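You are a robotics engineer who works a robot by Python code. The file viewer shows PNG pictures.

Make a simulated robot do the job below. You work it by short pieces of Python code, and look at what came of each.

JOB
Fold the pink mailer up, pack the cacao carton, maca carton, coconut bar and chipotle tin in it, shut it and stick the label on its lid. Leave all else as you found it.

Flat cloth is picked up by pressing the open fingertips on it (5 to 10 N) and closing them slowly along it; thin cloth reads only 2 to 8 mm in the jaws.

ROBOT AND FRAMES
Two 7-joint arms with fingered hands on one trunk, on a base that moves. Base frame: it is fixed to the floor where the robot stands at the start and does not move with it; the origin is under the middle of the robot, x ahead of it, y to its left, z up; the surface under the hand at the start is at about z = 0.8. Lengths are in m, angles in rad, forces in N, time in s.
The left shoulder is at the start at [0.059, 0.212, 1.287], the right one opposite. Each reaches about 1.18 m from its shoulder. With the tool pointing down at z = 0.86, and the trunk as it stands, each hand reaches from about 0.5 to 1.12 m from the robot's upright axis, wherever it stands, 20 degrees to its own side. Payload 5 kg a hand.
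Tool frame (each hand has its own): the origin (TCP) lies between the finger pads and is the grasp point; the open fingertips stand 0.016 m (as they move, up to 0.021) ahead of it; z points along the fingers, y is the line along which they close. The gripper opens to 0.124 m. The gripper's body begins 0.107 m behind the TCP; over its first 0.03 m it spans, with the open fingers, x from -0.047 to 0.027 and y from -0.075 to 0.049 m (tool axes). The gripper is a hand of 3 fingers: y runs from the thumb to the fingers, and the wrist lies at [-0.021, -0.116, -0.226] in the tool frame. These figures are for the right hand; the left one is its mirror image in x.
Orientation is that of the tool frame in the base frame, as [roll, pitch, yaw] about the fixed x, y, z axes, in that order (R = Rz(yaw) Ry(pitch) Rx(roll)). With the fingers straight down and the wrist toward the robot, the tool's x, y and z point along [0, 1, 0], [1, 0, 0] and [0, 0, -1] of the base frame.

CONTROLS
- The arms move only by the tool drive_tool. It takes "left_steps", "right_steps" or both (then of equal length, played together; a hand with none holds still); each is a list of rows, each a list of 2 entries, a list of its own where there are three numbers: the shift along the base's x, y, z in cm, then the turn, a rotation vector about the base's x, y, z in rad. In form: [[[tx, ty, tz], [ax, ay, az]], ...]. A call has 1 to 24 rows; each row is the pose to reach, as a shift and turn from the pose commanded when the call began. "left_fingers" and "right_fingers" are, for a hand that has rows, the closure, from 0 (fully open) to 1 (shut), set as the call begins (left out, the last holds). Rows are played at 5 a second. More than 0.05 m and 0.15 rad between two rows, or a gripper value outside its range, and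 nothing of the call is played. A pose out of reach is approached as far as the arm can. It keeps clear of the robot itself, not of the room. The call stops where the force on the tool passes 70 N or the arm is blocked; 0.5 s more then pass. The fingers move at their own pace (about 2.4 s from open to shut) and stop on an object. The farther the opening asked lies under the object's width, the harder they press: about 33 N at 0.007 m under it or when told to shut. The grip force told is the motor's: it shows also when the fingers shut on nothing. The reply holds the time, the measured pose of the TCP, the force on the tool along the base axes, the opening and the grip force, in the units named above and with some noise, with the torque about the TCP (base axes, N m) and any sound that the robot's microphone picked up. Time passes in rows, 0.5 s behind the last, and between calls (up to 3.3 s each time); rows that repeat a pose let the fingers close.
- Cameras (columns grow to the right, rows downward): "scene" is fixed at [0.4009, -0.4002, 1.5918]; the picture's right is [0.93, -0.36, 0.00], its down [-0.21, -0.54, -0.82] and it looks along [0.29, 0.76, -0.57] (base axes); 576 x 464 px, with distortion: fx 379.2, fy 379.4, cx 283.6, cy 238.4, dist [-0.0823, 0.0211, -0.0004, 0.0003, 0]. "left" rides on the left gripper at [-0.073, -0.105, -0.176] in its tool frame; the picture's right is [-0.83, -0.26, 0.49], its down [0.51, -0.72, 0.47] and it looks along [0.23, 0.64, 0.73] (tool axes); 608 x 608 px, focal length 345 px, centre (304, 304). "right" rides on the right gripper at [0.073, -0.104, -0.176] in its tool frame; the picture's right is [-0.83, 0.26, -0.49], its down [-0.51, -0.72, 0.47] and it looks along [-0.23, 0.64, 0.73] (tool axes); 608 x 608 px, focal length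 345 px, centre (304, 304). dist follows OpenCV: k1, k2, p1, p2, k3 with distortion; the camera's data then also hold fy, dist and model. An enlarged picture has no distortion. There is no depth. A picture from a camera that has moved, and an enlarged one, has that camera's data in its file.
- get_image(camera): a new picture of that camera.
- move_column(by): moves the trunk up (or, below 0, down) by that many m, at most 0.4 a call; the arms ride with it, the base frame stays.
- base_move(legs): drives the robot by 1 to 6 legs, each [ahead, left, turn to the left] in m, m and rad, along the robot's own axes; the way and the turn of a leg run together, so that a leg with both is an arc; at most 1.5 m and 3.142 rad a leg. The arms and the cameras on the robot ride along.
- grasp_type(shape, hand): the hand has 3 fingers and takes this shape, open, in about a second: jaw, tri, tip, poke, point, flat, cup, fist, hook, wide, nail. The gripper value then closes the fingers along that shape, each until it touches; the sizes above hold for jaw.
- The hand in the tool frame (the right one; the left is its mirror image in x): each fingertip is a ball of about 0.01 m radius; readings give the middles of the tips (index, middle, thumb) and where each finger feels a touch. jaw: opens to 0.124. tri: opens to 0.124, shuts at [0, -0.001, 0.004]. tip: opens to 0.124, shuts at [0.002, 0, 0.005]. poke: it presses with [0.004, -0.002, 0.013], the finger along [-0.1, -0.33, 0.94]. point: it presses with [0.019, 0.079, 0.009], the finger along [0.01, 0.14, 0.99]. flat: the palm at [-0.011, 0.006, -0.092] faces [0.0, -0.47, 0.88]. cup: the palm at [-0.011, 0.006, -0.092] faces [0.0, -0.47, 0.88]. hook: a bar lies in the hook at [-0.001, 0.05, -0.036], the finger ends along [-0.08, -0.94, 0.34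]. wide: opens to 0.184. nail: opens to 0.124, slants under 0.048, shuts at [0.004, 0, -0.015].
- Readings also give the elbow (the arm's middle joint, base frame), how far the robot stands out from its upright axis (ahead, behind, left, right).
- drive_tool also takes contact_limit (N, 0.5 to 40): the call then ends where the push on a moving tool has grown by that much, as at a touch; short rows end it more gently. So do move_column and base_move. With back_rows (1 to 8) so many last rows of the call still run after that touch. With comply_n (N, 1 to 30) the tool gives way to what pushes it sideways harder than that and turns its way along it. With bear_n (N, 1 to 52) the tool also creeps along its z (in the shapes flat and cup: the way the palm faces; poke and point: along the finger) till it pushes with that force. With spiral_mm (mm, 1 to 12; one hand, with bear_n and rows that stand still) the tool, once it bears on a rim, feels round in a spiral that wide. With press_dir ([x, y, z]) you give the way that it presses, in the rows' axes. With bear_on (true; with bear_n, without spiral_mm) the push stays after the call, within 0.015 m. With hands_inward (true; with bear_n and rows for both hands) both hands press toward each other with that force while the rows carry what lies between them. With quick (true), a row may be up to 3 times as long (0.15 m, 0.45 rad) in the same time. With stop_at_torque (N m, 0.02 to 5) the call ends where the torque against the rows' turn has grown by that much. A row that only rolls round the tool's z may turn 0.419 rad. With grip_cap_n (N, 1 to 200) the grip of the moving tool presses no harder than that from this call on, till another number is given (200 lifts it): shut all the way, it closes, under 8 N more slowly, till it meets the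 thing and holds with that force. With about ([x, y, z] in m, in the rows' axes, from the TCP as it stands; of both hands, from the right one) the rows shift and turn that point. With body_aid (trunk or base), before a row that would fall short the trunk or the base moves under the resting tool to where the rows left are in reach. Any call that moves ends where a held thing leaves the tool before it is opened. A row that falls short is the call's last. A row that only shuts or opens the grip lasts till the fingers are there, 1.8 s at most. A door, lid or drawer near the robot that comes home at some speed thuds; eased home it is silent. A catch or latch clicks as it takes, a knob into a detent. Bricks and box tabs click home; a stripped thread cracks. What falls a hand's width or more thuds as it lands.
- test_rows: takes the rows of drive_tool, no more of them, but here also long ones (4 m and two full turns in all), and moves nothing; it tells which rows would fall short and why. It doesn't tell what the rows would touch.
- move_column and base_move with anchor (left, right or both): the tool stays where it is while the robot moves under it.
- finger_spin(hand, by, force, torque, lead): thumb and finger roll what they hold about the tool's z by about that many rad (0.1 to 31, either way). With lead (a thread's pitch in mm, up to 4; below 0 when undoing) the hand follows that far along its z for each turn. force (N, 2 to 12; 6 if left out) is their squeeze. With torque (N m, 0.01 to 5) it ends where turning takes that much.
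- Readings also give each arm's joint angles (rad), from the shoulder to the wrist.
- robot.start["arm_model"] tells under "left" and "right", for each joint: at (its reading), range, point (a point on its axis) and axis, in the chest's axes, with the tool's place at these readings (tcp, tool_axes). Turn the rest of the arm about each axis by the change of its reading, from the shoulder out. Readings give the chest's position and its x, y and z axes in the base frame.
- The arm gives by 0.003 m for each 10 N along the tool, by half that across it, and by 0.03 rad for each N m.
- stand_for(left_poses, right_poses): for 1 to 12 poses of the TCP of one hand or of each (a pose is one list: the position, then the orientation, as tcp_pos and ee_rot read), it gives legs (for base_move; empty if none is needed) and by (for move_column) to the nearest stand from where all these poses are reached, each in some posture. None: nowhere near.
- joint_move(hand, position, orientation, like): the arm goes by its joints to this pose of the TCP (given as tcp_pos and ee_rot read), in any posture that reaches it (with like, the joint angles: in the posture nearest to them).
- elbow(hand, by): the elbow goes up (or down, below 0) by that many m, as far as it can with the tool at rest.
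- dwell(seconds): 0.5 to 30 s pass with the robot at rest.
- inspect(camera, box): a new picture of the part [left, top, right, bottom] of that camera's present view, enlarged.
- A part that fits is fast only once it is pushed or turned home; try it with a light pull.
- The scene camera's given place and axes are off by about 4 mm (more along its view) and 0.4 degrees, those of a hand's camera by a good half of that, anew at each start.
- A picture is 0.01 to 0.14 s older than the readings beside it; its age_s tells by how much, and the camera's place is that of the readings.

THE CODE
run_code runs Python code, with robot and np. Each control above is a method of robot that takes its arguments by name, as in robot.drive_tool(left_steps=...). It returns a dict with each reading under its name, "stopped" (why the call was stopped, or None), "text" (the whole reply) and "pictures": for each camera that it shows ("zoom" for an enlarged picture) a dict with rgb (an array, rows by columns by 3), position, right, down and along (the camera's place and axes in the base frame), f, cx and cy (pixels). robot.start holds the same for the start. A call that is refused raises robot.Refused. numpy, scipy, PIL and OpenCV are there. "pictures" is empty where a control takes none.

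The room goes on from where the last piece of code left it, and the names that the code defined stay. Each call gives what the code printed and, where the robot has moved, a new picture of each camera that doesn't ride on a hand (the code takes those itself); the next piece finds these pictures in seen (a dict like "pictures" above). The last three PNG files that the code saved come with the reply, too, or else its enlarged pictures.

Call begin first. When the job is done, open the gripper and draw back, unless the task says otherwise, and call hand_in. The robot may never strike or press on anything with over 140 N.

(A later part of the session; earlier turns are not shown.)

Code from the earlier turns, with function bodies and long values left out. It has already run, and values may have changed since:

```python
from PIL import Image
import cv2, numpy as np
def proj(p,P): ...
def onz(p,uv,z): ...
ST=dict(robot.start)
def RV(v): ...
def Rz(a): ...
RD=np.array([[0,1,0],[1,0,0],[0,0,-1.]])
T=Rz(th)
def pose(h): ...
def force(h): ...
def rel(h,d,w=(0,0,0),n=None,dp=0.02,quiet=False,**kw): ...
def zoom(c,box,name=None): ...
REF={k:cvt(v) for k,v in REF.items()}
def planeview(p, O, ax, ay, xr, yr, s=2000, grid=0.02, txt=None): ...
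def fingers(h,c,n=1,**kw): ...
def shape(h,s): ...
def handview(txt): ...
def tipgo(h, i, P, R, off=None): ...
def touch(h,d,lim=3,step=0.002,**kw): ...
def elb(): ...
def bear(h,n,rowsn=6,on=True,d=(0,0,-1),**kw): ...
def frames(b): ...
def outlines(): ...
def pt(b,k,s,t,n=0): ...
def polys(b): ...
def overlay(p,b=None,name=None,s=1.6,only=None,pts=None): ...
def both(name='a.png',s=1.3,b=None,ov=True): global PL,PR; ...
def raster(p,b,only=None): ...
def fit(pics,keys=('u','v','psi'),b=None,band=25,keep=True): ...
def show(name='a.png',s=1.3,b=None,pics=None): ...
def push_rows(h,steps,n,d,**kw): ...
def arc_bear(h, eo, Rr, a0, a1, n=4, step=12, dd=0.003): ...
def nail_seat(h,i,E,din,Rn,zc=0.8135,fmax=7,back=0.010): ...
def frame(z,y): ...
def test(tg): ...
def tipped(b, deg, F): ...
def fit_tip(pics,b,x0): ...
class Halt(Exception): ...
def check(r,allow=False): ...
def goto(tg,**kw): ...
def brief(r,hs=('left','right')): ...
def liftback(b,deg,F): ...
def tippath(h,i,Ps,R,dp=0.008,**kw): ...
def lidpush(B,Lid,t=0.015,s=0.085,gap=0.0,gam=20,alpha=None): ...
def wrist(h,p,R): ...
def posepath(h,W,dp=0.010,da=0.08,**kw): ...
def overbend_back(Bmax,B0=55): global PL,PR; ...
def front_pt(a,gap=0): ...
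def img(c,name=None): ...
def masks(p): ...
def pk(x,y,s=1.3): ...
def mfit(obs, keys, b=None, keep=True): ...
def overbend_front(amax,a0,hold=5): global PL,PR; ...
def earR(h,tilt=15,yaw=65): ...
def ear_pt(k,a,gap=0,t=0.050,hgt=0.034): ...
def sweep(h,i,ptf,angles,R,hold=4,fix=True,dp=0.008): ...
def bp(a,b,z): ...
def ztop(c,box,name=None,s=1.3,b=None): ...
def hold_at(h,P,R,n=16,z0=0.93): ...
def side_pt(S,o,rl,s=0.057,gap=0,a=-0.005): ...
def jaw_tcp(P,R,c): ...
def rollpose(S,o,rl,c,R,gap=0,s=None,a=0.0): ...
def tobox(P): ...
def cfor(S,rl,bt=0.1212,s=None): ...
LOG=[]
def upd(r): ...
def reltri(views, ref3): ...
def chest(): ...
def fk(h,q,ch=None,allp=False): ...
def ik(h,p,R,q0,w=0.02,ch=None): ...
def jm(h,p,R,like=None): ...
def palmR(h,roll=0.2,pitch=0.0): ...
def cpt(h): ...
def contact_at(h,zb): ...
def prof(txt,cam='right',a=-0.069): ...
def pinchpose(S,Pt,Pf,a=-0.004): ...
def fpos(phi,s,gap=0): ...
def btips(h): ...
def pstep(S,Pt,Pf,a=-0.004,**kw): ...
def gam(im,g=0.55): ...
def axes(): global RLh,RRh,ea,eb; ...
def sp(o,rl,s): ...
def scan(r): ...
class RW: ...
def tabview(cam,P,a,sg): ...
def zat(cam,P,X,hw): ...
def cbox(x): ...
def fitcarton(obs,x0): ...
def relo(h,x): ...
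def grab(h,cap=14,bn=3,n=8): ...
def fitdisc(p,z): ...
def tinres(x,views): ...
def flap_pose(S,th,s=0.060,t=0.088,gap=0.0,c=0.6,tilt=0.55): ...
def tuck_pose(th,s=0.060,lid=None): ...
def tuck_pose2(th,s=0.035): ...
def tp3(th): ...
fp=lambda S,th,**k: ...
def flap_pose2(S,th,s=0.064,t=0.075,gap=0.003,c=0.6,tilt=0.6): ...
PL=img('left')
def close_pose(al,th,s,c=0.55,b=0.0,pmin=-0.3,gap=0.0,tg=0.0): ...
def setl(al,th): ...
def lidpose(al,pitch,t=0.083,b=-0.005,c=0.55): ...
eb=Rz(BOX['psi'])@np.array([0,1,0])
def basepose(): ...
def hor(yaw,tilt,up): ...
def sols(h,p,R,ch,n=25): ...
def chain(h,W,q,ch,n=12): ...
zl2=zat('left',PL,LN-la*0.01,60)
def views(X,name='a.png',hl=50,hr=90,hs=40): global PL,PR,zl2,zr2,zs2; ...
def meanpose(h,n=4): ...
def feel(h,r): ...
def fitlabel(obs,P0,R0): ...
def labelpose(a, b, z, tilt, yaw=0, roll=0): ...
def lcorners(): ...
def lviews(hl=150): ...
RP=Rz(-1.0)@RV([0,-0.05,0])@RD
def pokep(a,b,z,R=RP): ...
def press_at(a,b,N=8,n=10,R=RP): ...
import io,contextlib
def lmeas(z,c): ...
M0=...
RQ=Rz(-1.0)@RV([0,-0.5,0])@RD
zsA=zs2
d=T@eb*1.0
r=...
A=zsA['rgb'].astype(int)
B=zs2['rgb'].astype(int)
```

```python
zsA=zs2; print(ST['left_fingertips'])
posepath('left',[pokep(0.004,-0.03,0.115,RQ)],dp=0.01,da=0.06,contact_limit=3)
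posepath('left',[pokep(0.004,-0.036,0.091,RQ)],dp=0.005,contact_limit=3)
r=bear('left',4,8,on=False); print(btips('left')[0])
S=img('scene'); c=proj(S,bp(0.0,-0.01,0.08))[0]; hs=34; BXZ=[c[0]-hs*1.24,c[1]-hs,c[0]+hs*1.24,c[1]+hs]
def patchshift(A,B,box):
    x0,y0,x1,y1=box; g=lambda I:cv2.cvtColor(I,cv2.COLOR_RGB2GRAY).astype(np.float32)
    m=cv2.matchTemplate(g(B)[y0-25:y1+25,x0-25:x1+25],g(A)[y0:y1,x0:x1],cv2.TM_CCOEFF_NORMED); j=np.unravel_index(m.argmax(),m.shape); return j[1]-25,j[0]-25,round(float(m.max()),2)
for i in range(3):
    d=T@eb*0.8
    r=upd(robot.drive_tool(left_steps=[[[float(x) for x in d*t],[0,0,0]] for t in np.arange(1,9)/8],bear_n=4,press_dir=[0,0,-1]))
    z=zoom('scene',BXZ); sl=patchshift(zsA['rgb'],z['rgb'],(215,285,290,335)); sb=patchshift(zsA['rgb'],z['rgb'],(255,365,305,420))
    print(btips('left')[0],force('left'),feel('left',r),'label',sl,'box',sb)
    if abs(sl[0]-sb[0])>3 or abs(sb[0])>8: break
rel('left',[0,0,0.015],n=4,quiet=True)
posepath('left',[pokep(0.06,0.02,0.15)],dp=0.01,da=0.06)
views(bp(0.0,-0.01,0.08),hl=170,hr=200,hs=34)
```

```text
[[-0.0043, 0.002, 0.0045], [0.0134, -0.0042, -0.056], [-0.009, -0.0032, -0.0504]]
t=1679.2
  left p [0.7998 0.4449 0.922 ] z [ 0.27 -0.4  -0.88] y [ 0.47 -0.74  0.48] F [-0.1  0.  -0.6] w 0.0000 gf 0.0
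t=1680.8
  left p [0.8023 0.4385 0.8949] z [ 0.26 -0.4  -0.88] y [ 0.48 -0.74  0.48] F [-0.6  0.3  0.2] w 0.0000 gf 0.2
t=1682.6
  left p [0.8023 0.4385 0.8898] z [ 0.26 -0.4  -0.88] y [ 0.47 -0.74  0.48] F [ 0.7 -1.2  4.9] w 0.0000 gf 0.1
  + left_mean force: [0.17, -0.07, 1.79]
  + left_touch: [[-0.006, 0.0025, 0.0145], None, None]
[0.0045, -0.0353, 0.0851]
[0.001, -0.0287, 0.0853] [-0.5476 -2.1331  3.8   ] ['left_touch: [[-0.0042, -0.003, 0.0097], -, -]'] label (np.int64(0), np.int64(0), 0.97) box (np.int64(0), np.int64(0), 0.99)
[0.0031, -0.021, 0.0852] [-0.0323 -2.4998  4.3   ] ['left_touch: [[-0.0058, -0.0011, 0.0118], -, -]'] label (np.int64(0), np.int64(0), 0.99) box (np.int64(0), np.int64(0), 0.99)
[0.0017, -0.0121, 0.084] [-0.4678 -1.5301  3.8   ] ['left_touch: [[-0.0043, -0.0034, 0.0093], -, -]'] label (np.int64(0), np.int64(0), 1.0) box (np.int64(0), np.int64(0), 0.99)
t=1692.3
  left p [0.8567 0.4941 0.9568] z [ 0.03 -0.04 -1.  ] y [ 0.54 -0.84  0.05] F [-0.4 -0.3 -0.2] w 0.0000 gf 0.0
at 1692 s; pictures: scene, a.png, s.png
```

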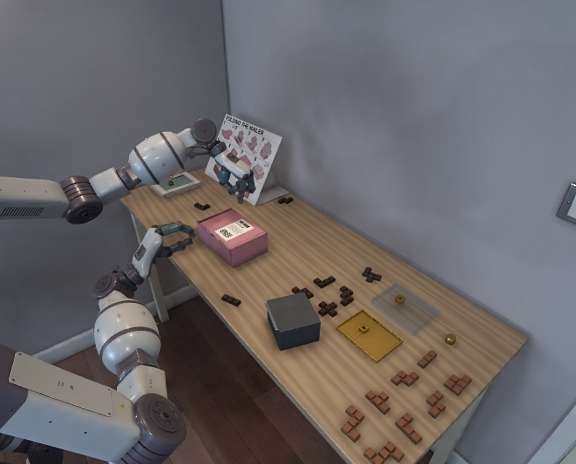

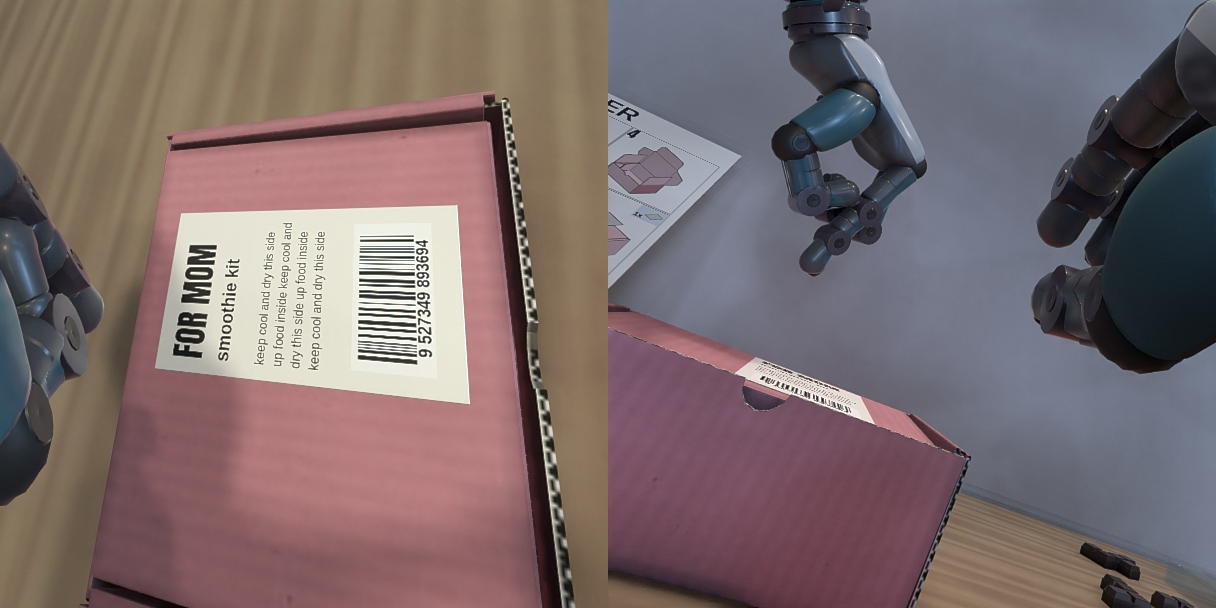

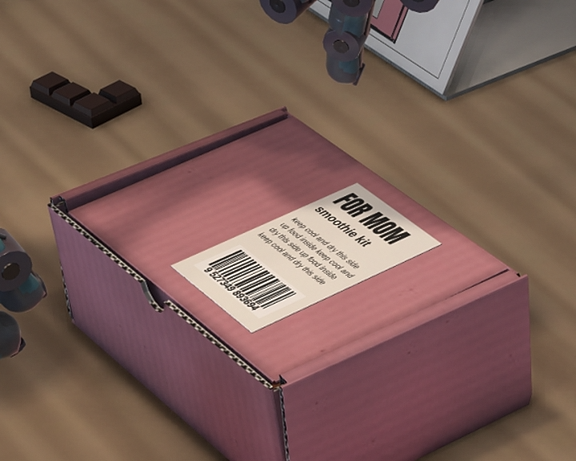

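```python
posepath('left',[(np.array([0.80,0.56,1.04]),RP),(np.array([0.62,0.66,1.08]),Rz(-0.7)@RV([0,-0.15,0])@RD)],dp=0.02,da=0.06)
shape('left','jaw'); fingers('left',0.0,2)
posepath('right',[(np.array([0.54,0.25,1.02]),hor(0,0.5,1))],dp=0.02,da=0.06)
fingers('right',0.0,8,grip_cap_n=200)
print(ST['left_grip_width'],ST['right_grip_width'],T.T@np.array(ST['left_elbow']))
upd(robot.dwell(seconds=10))
S=img('scene')
A=REF['scene']['rgb'];B=S['rgb']
up=lambda I:cv2.resize(I[90:464,100:540],None,fx=1.9,fy=1.9,interpolation=cv2.INTER_CUBIC)
Image.fromarray(np.hstack([up(A),up(B)])).save('a.png')
Image.fromarray(up(np.clip(128+(B.astype(int)-A.astype(int))*2,0,255).astype(np.uint8))).save('d.png')
both('b.png',1.3,ov=False)
print(list(REF))
```

```text
t=1696.4
  left p [0.6219 0.6596 1.0784] z [ 0.11 -0.1  -0.99] y [ 0.76 -0.64  0.15] F [ 0.5 -0.5  0.1] w 0.0000 gf 0.1
t=1700.5
  right p [0.5395 0.2496 1.0209] z [ 0.88 -0.   -0.48] y [0.48 0.   0.88] F [ 0.   0.  -0.4] w 0.0094 gf 0.1
0.1176 0.117 [0.1822 0.84   1.0117]
['scene', 'L0', 'R0', 'z1', 'z2', 'z3', 'z4']
at 1720 s; pictures: scene, a.png, d.png, b.png
```

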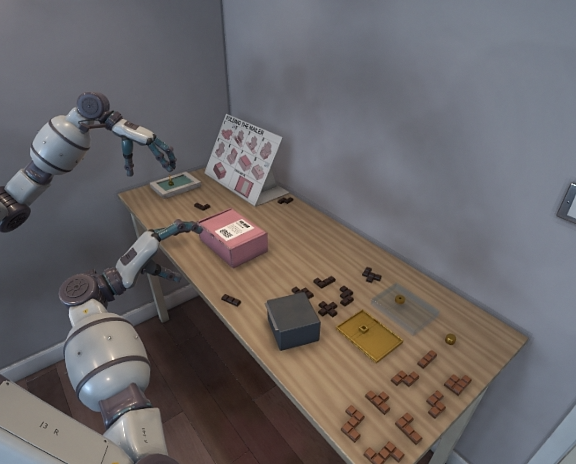

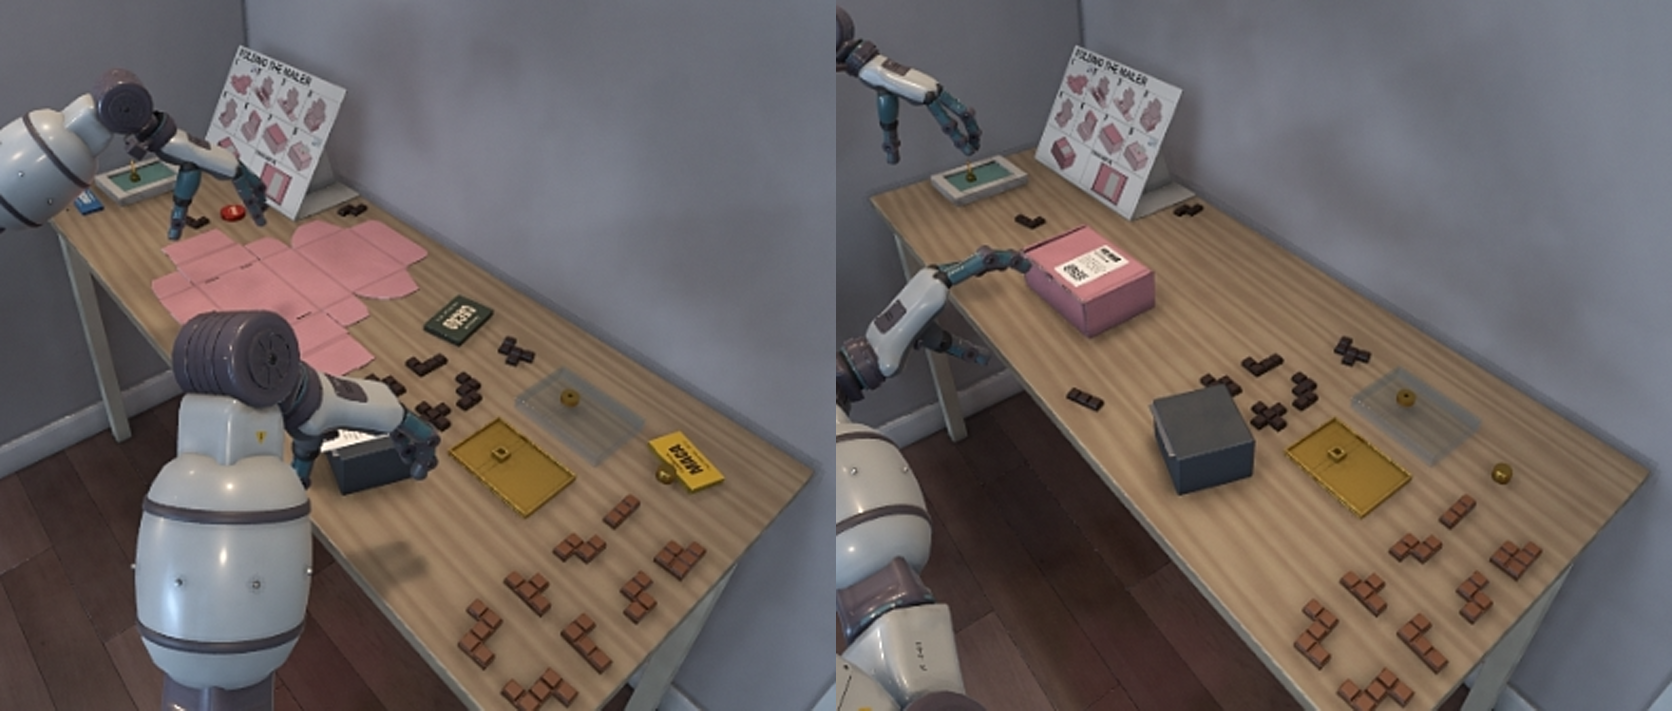

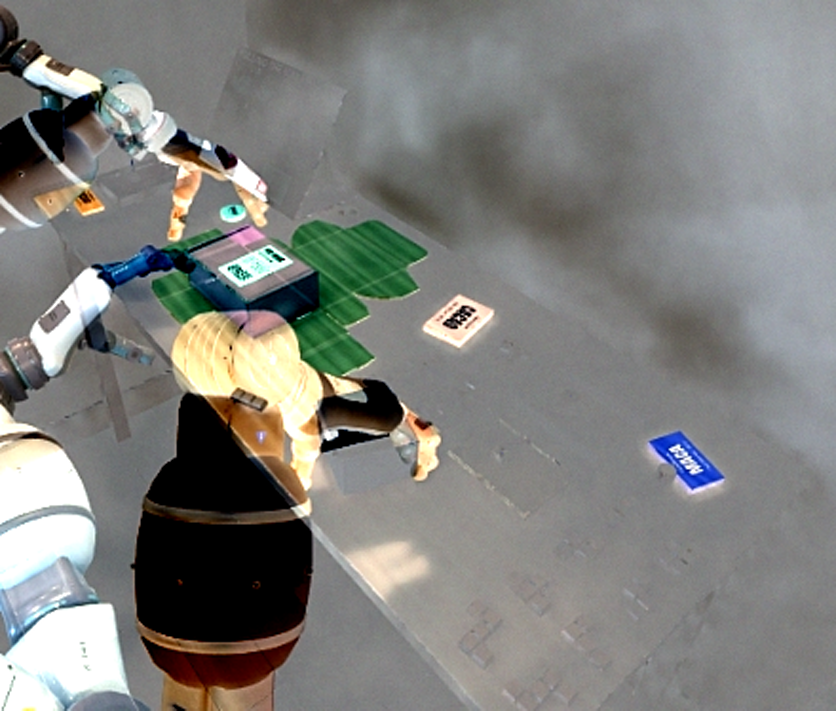

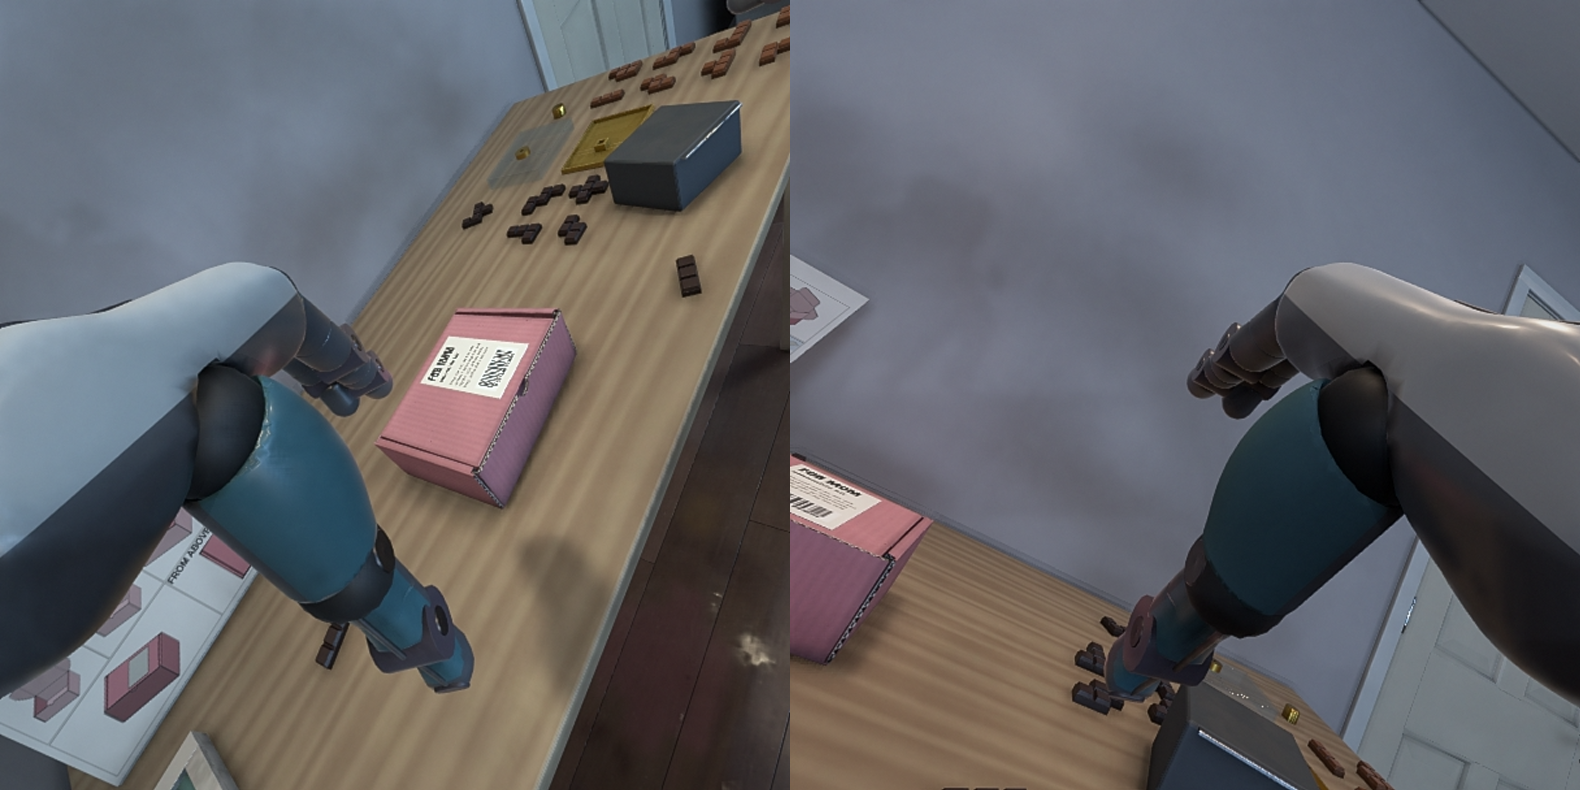

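```python
z=zoom('scene',BXZ,'s.png'); print('label',patchshift(zsA['rgb'],z['rgb'],(215,285,290,335)),'box',patchshift(zsA['rgb'],z['rgb'],(255,365,305,420)))
z=zat('left',PL,bp(0,0,0.05),95); Image.fromarray(z['rgb']).save('a.png'); print(LOG, pose('left')[0],pose('right')[0])
```

```text
label (np.int64(0), np.int64(0), 1.0) box (np.int64(0), np.int64(0), 0.98)
['heard: click, click', 'heard: click, click'] [0.6215 0.6591 1.0789] [0.5395 0.2496 1.0209]
at 1722 s; pictures: s.png, a.png
```

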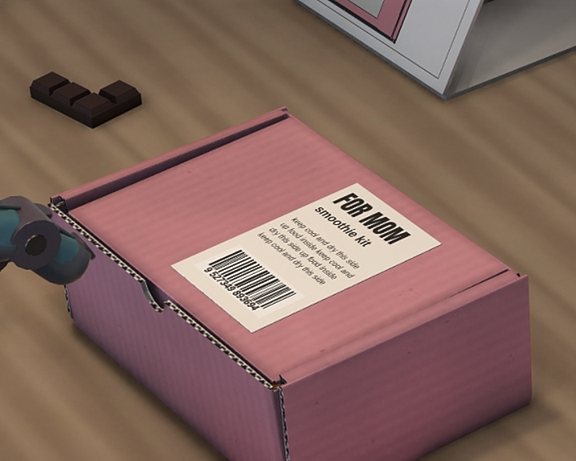

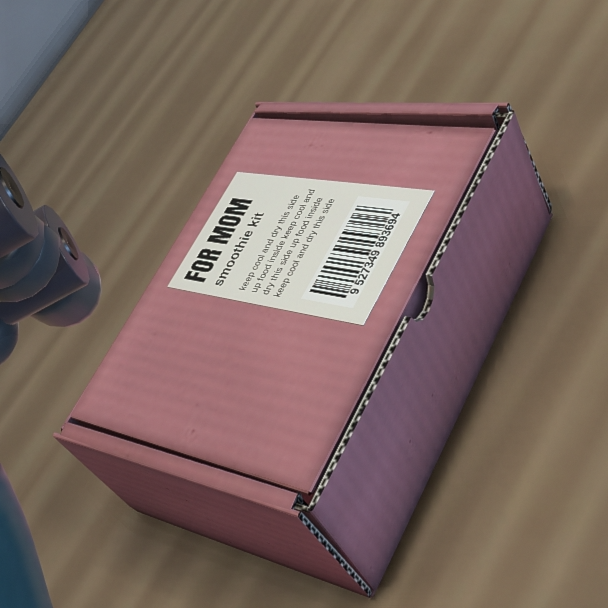

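Request:
hand_in()

```text
Handed in.
```

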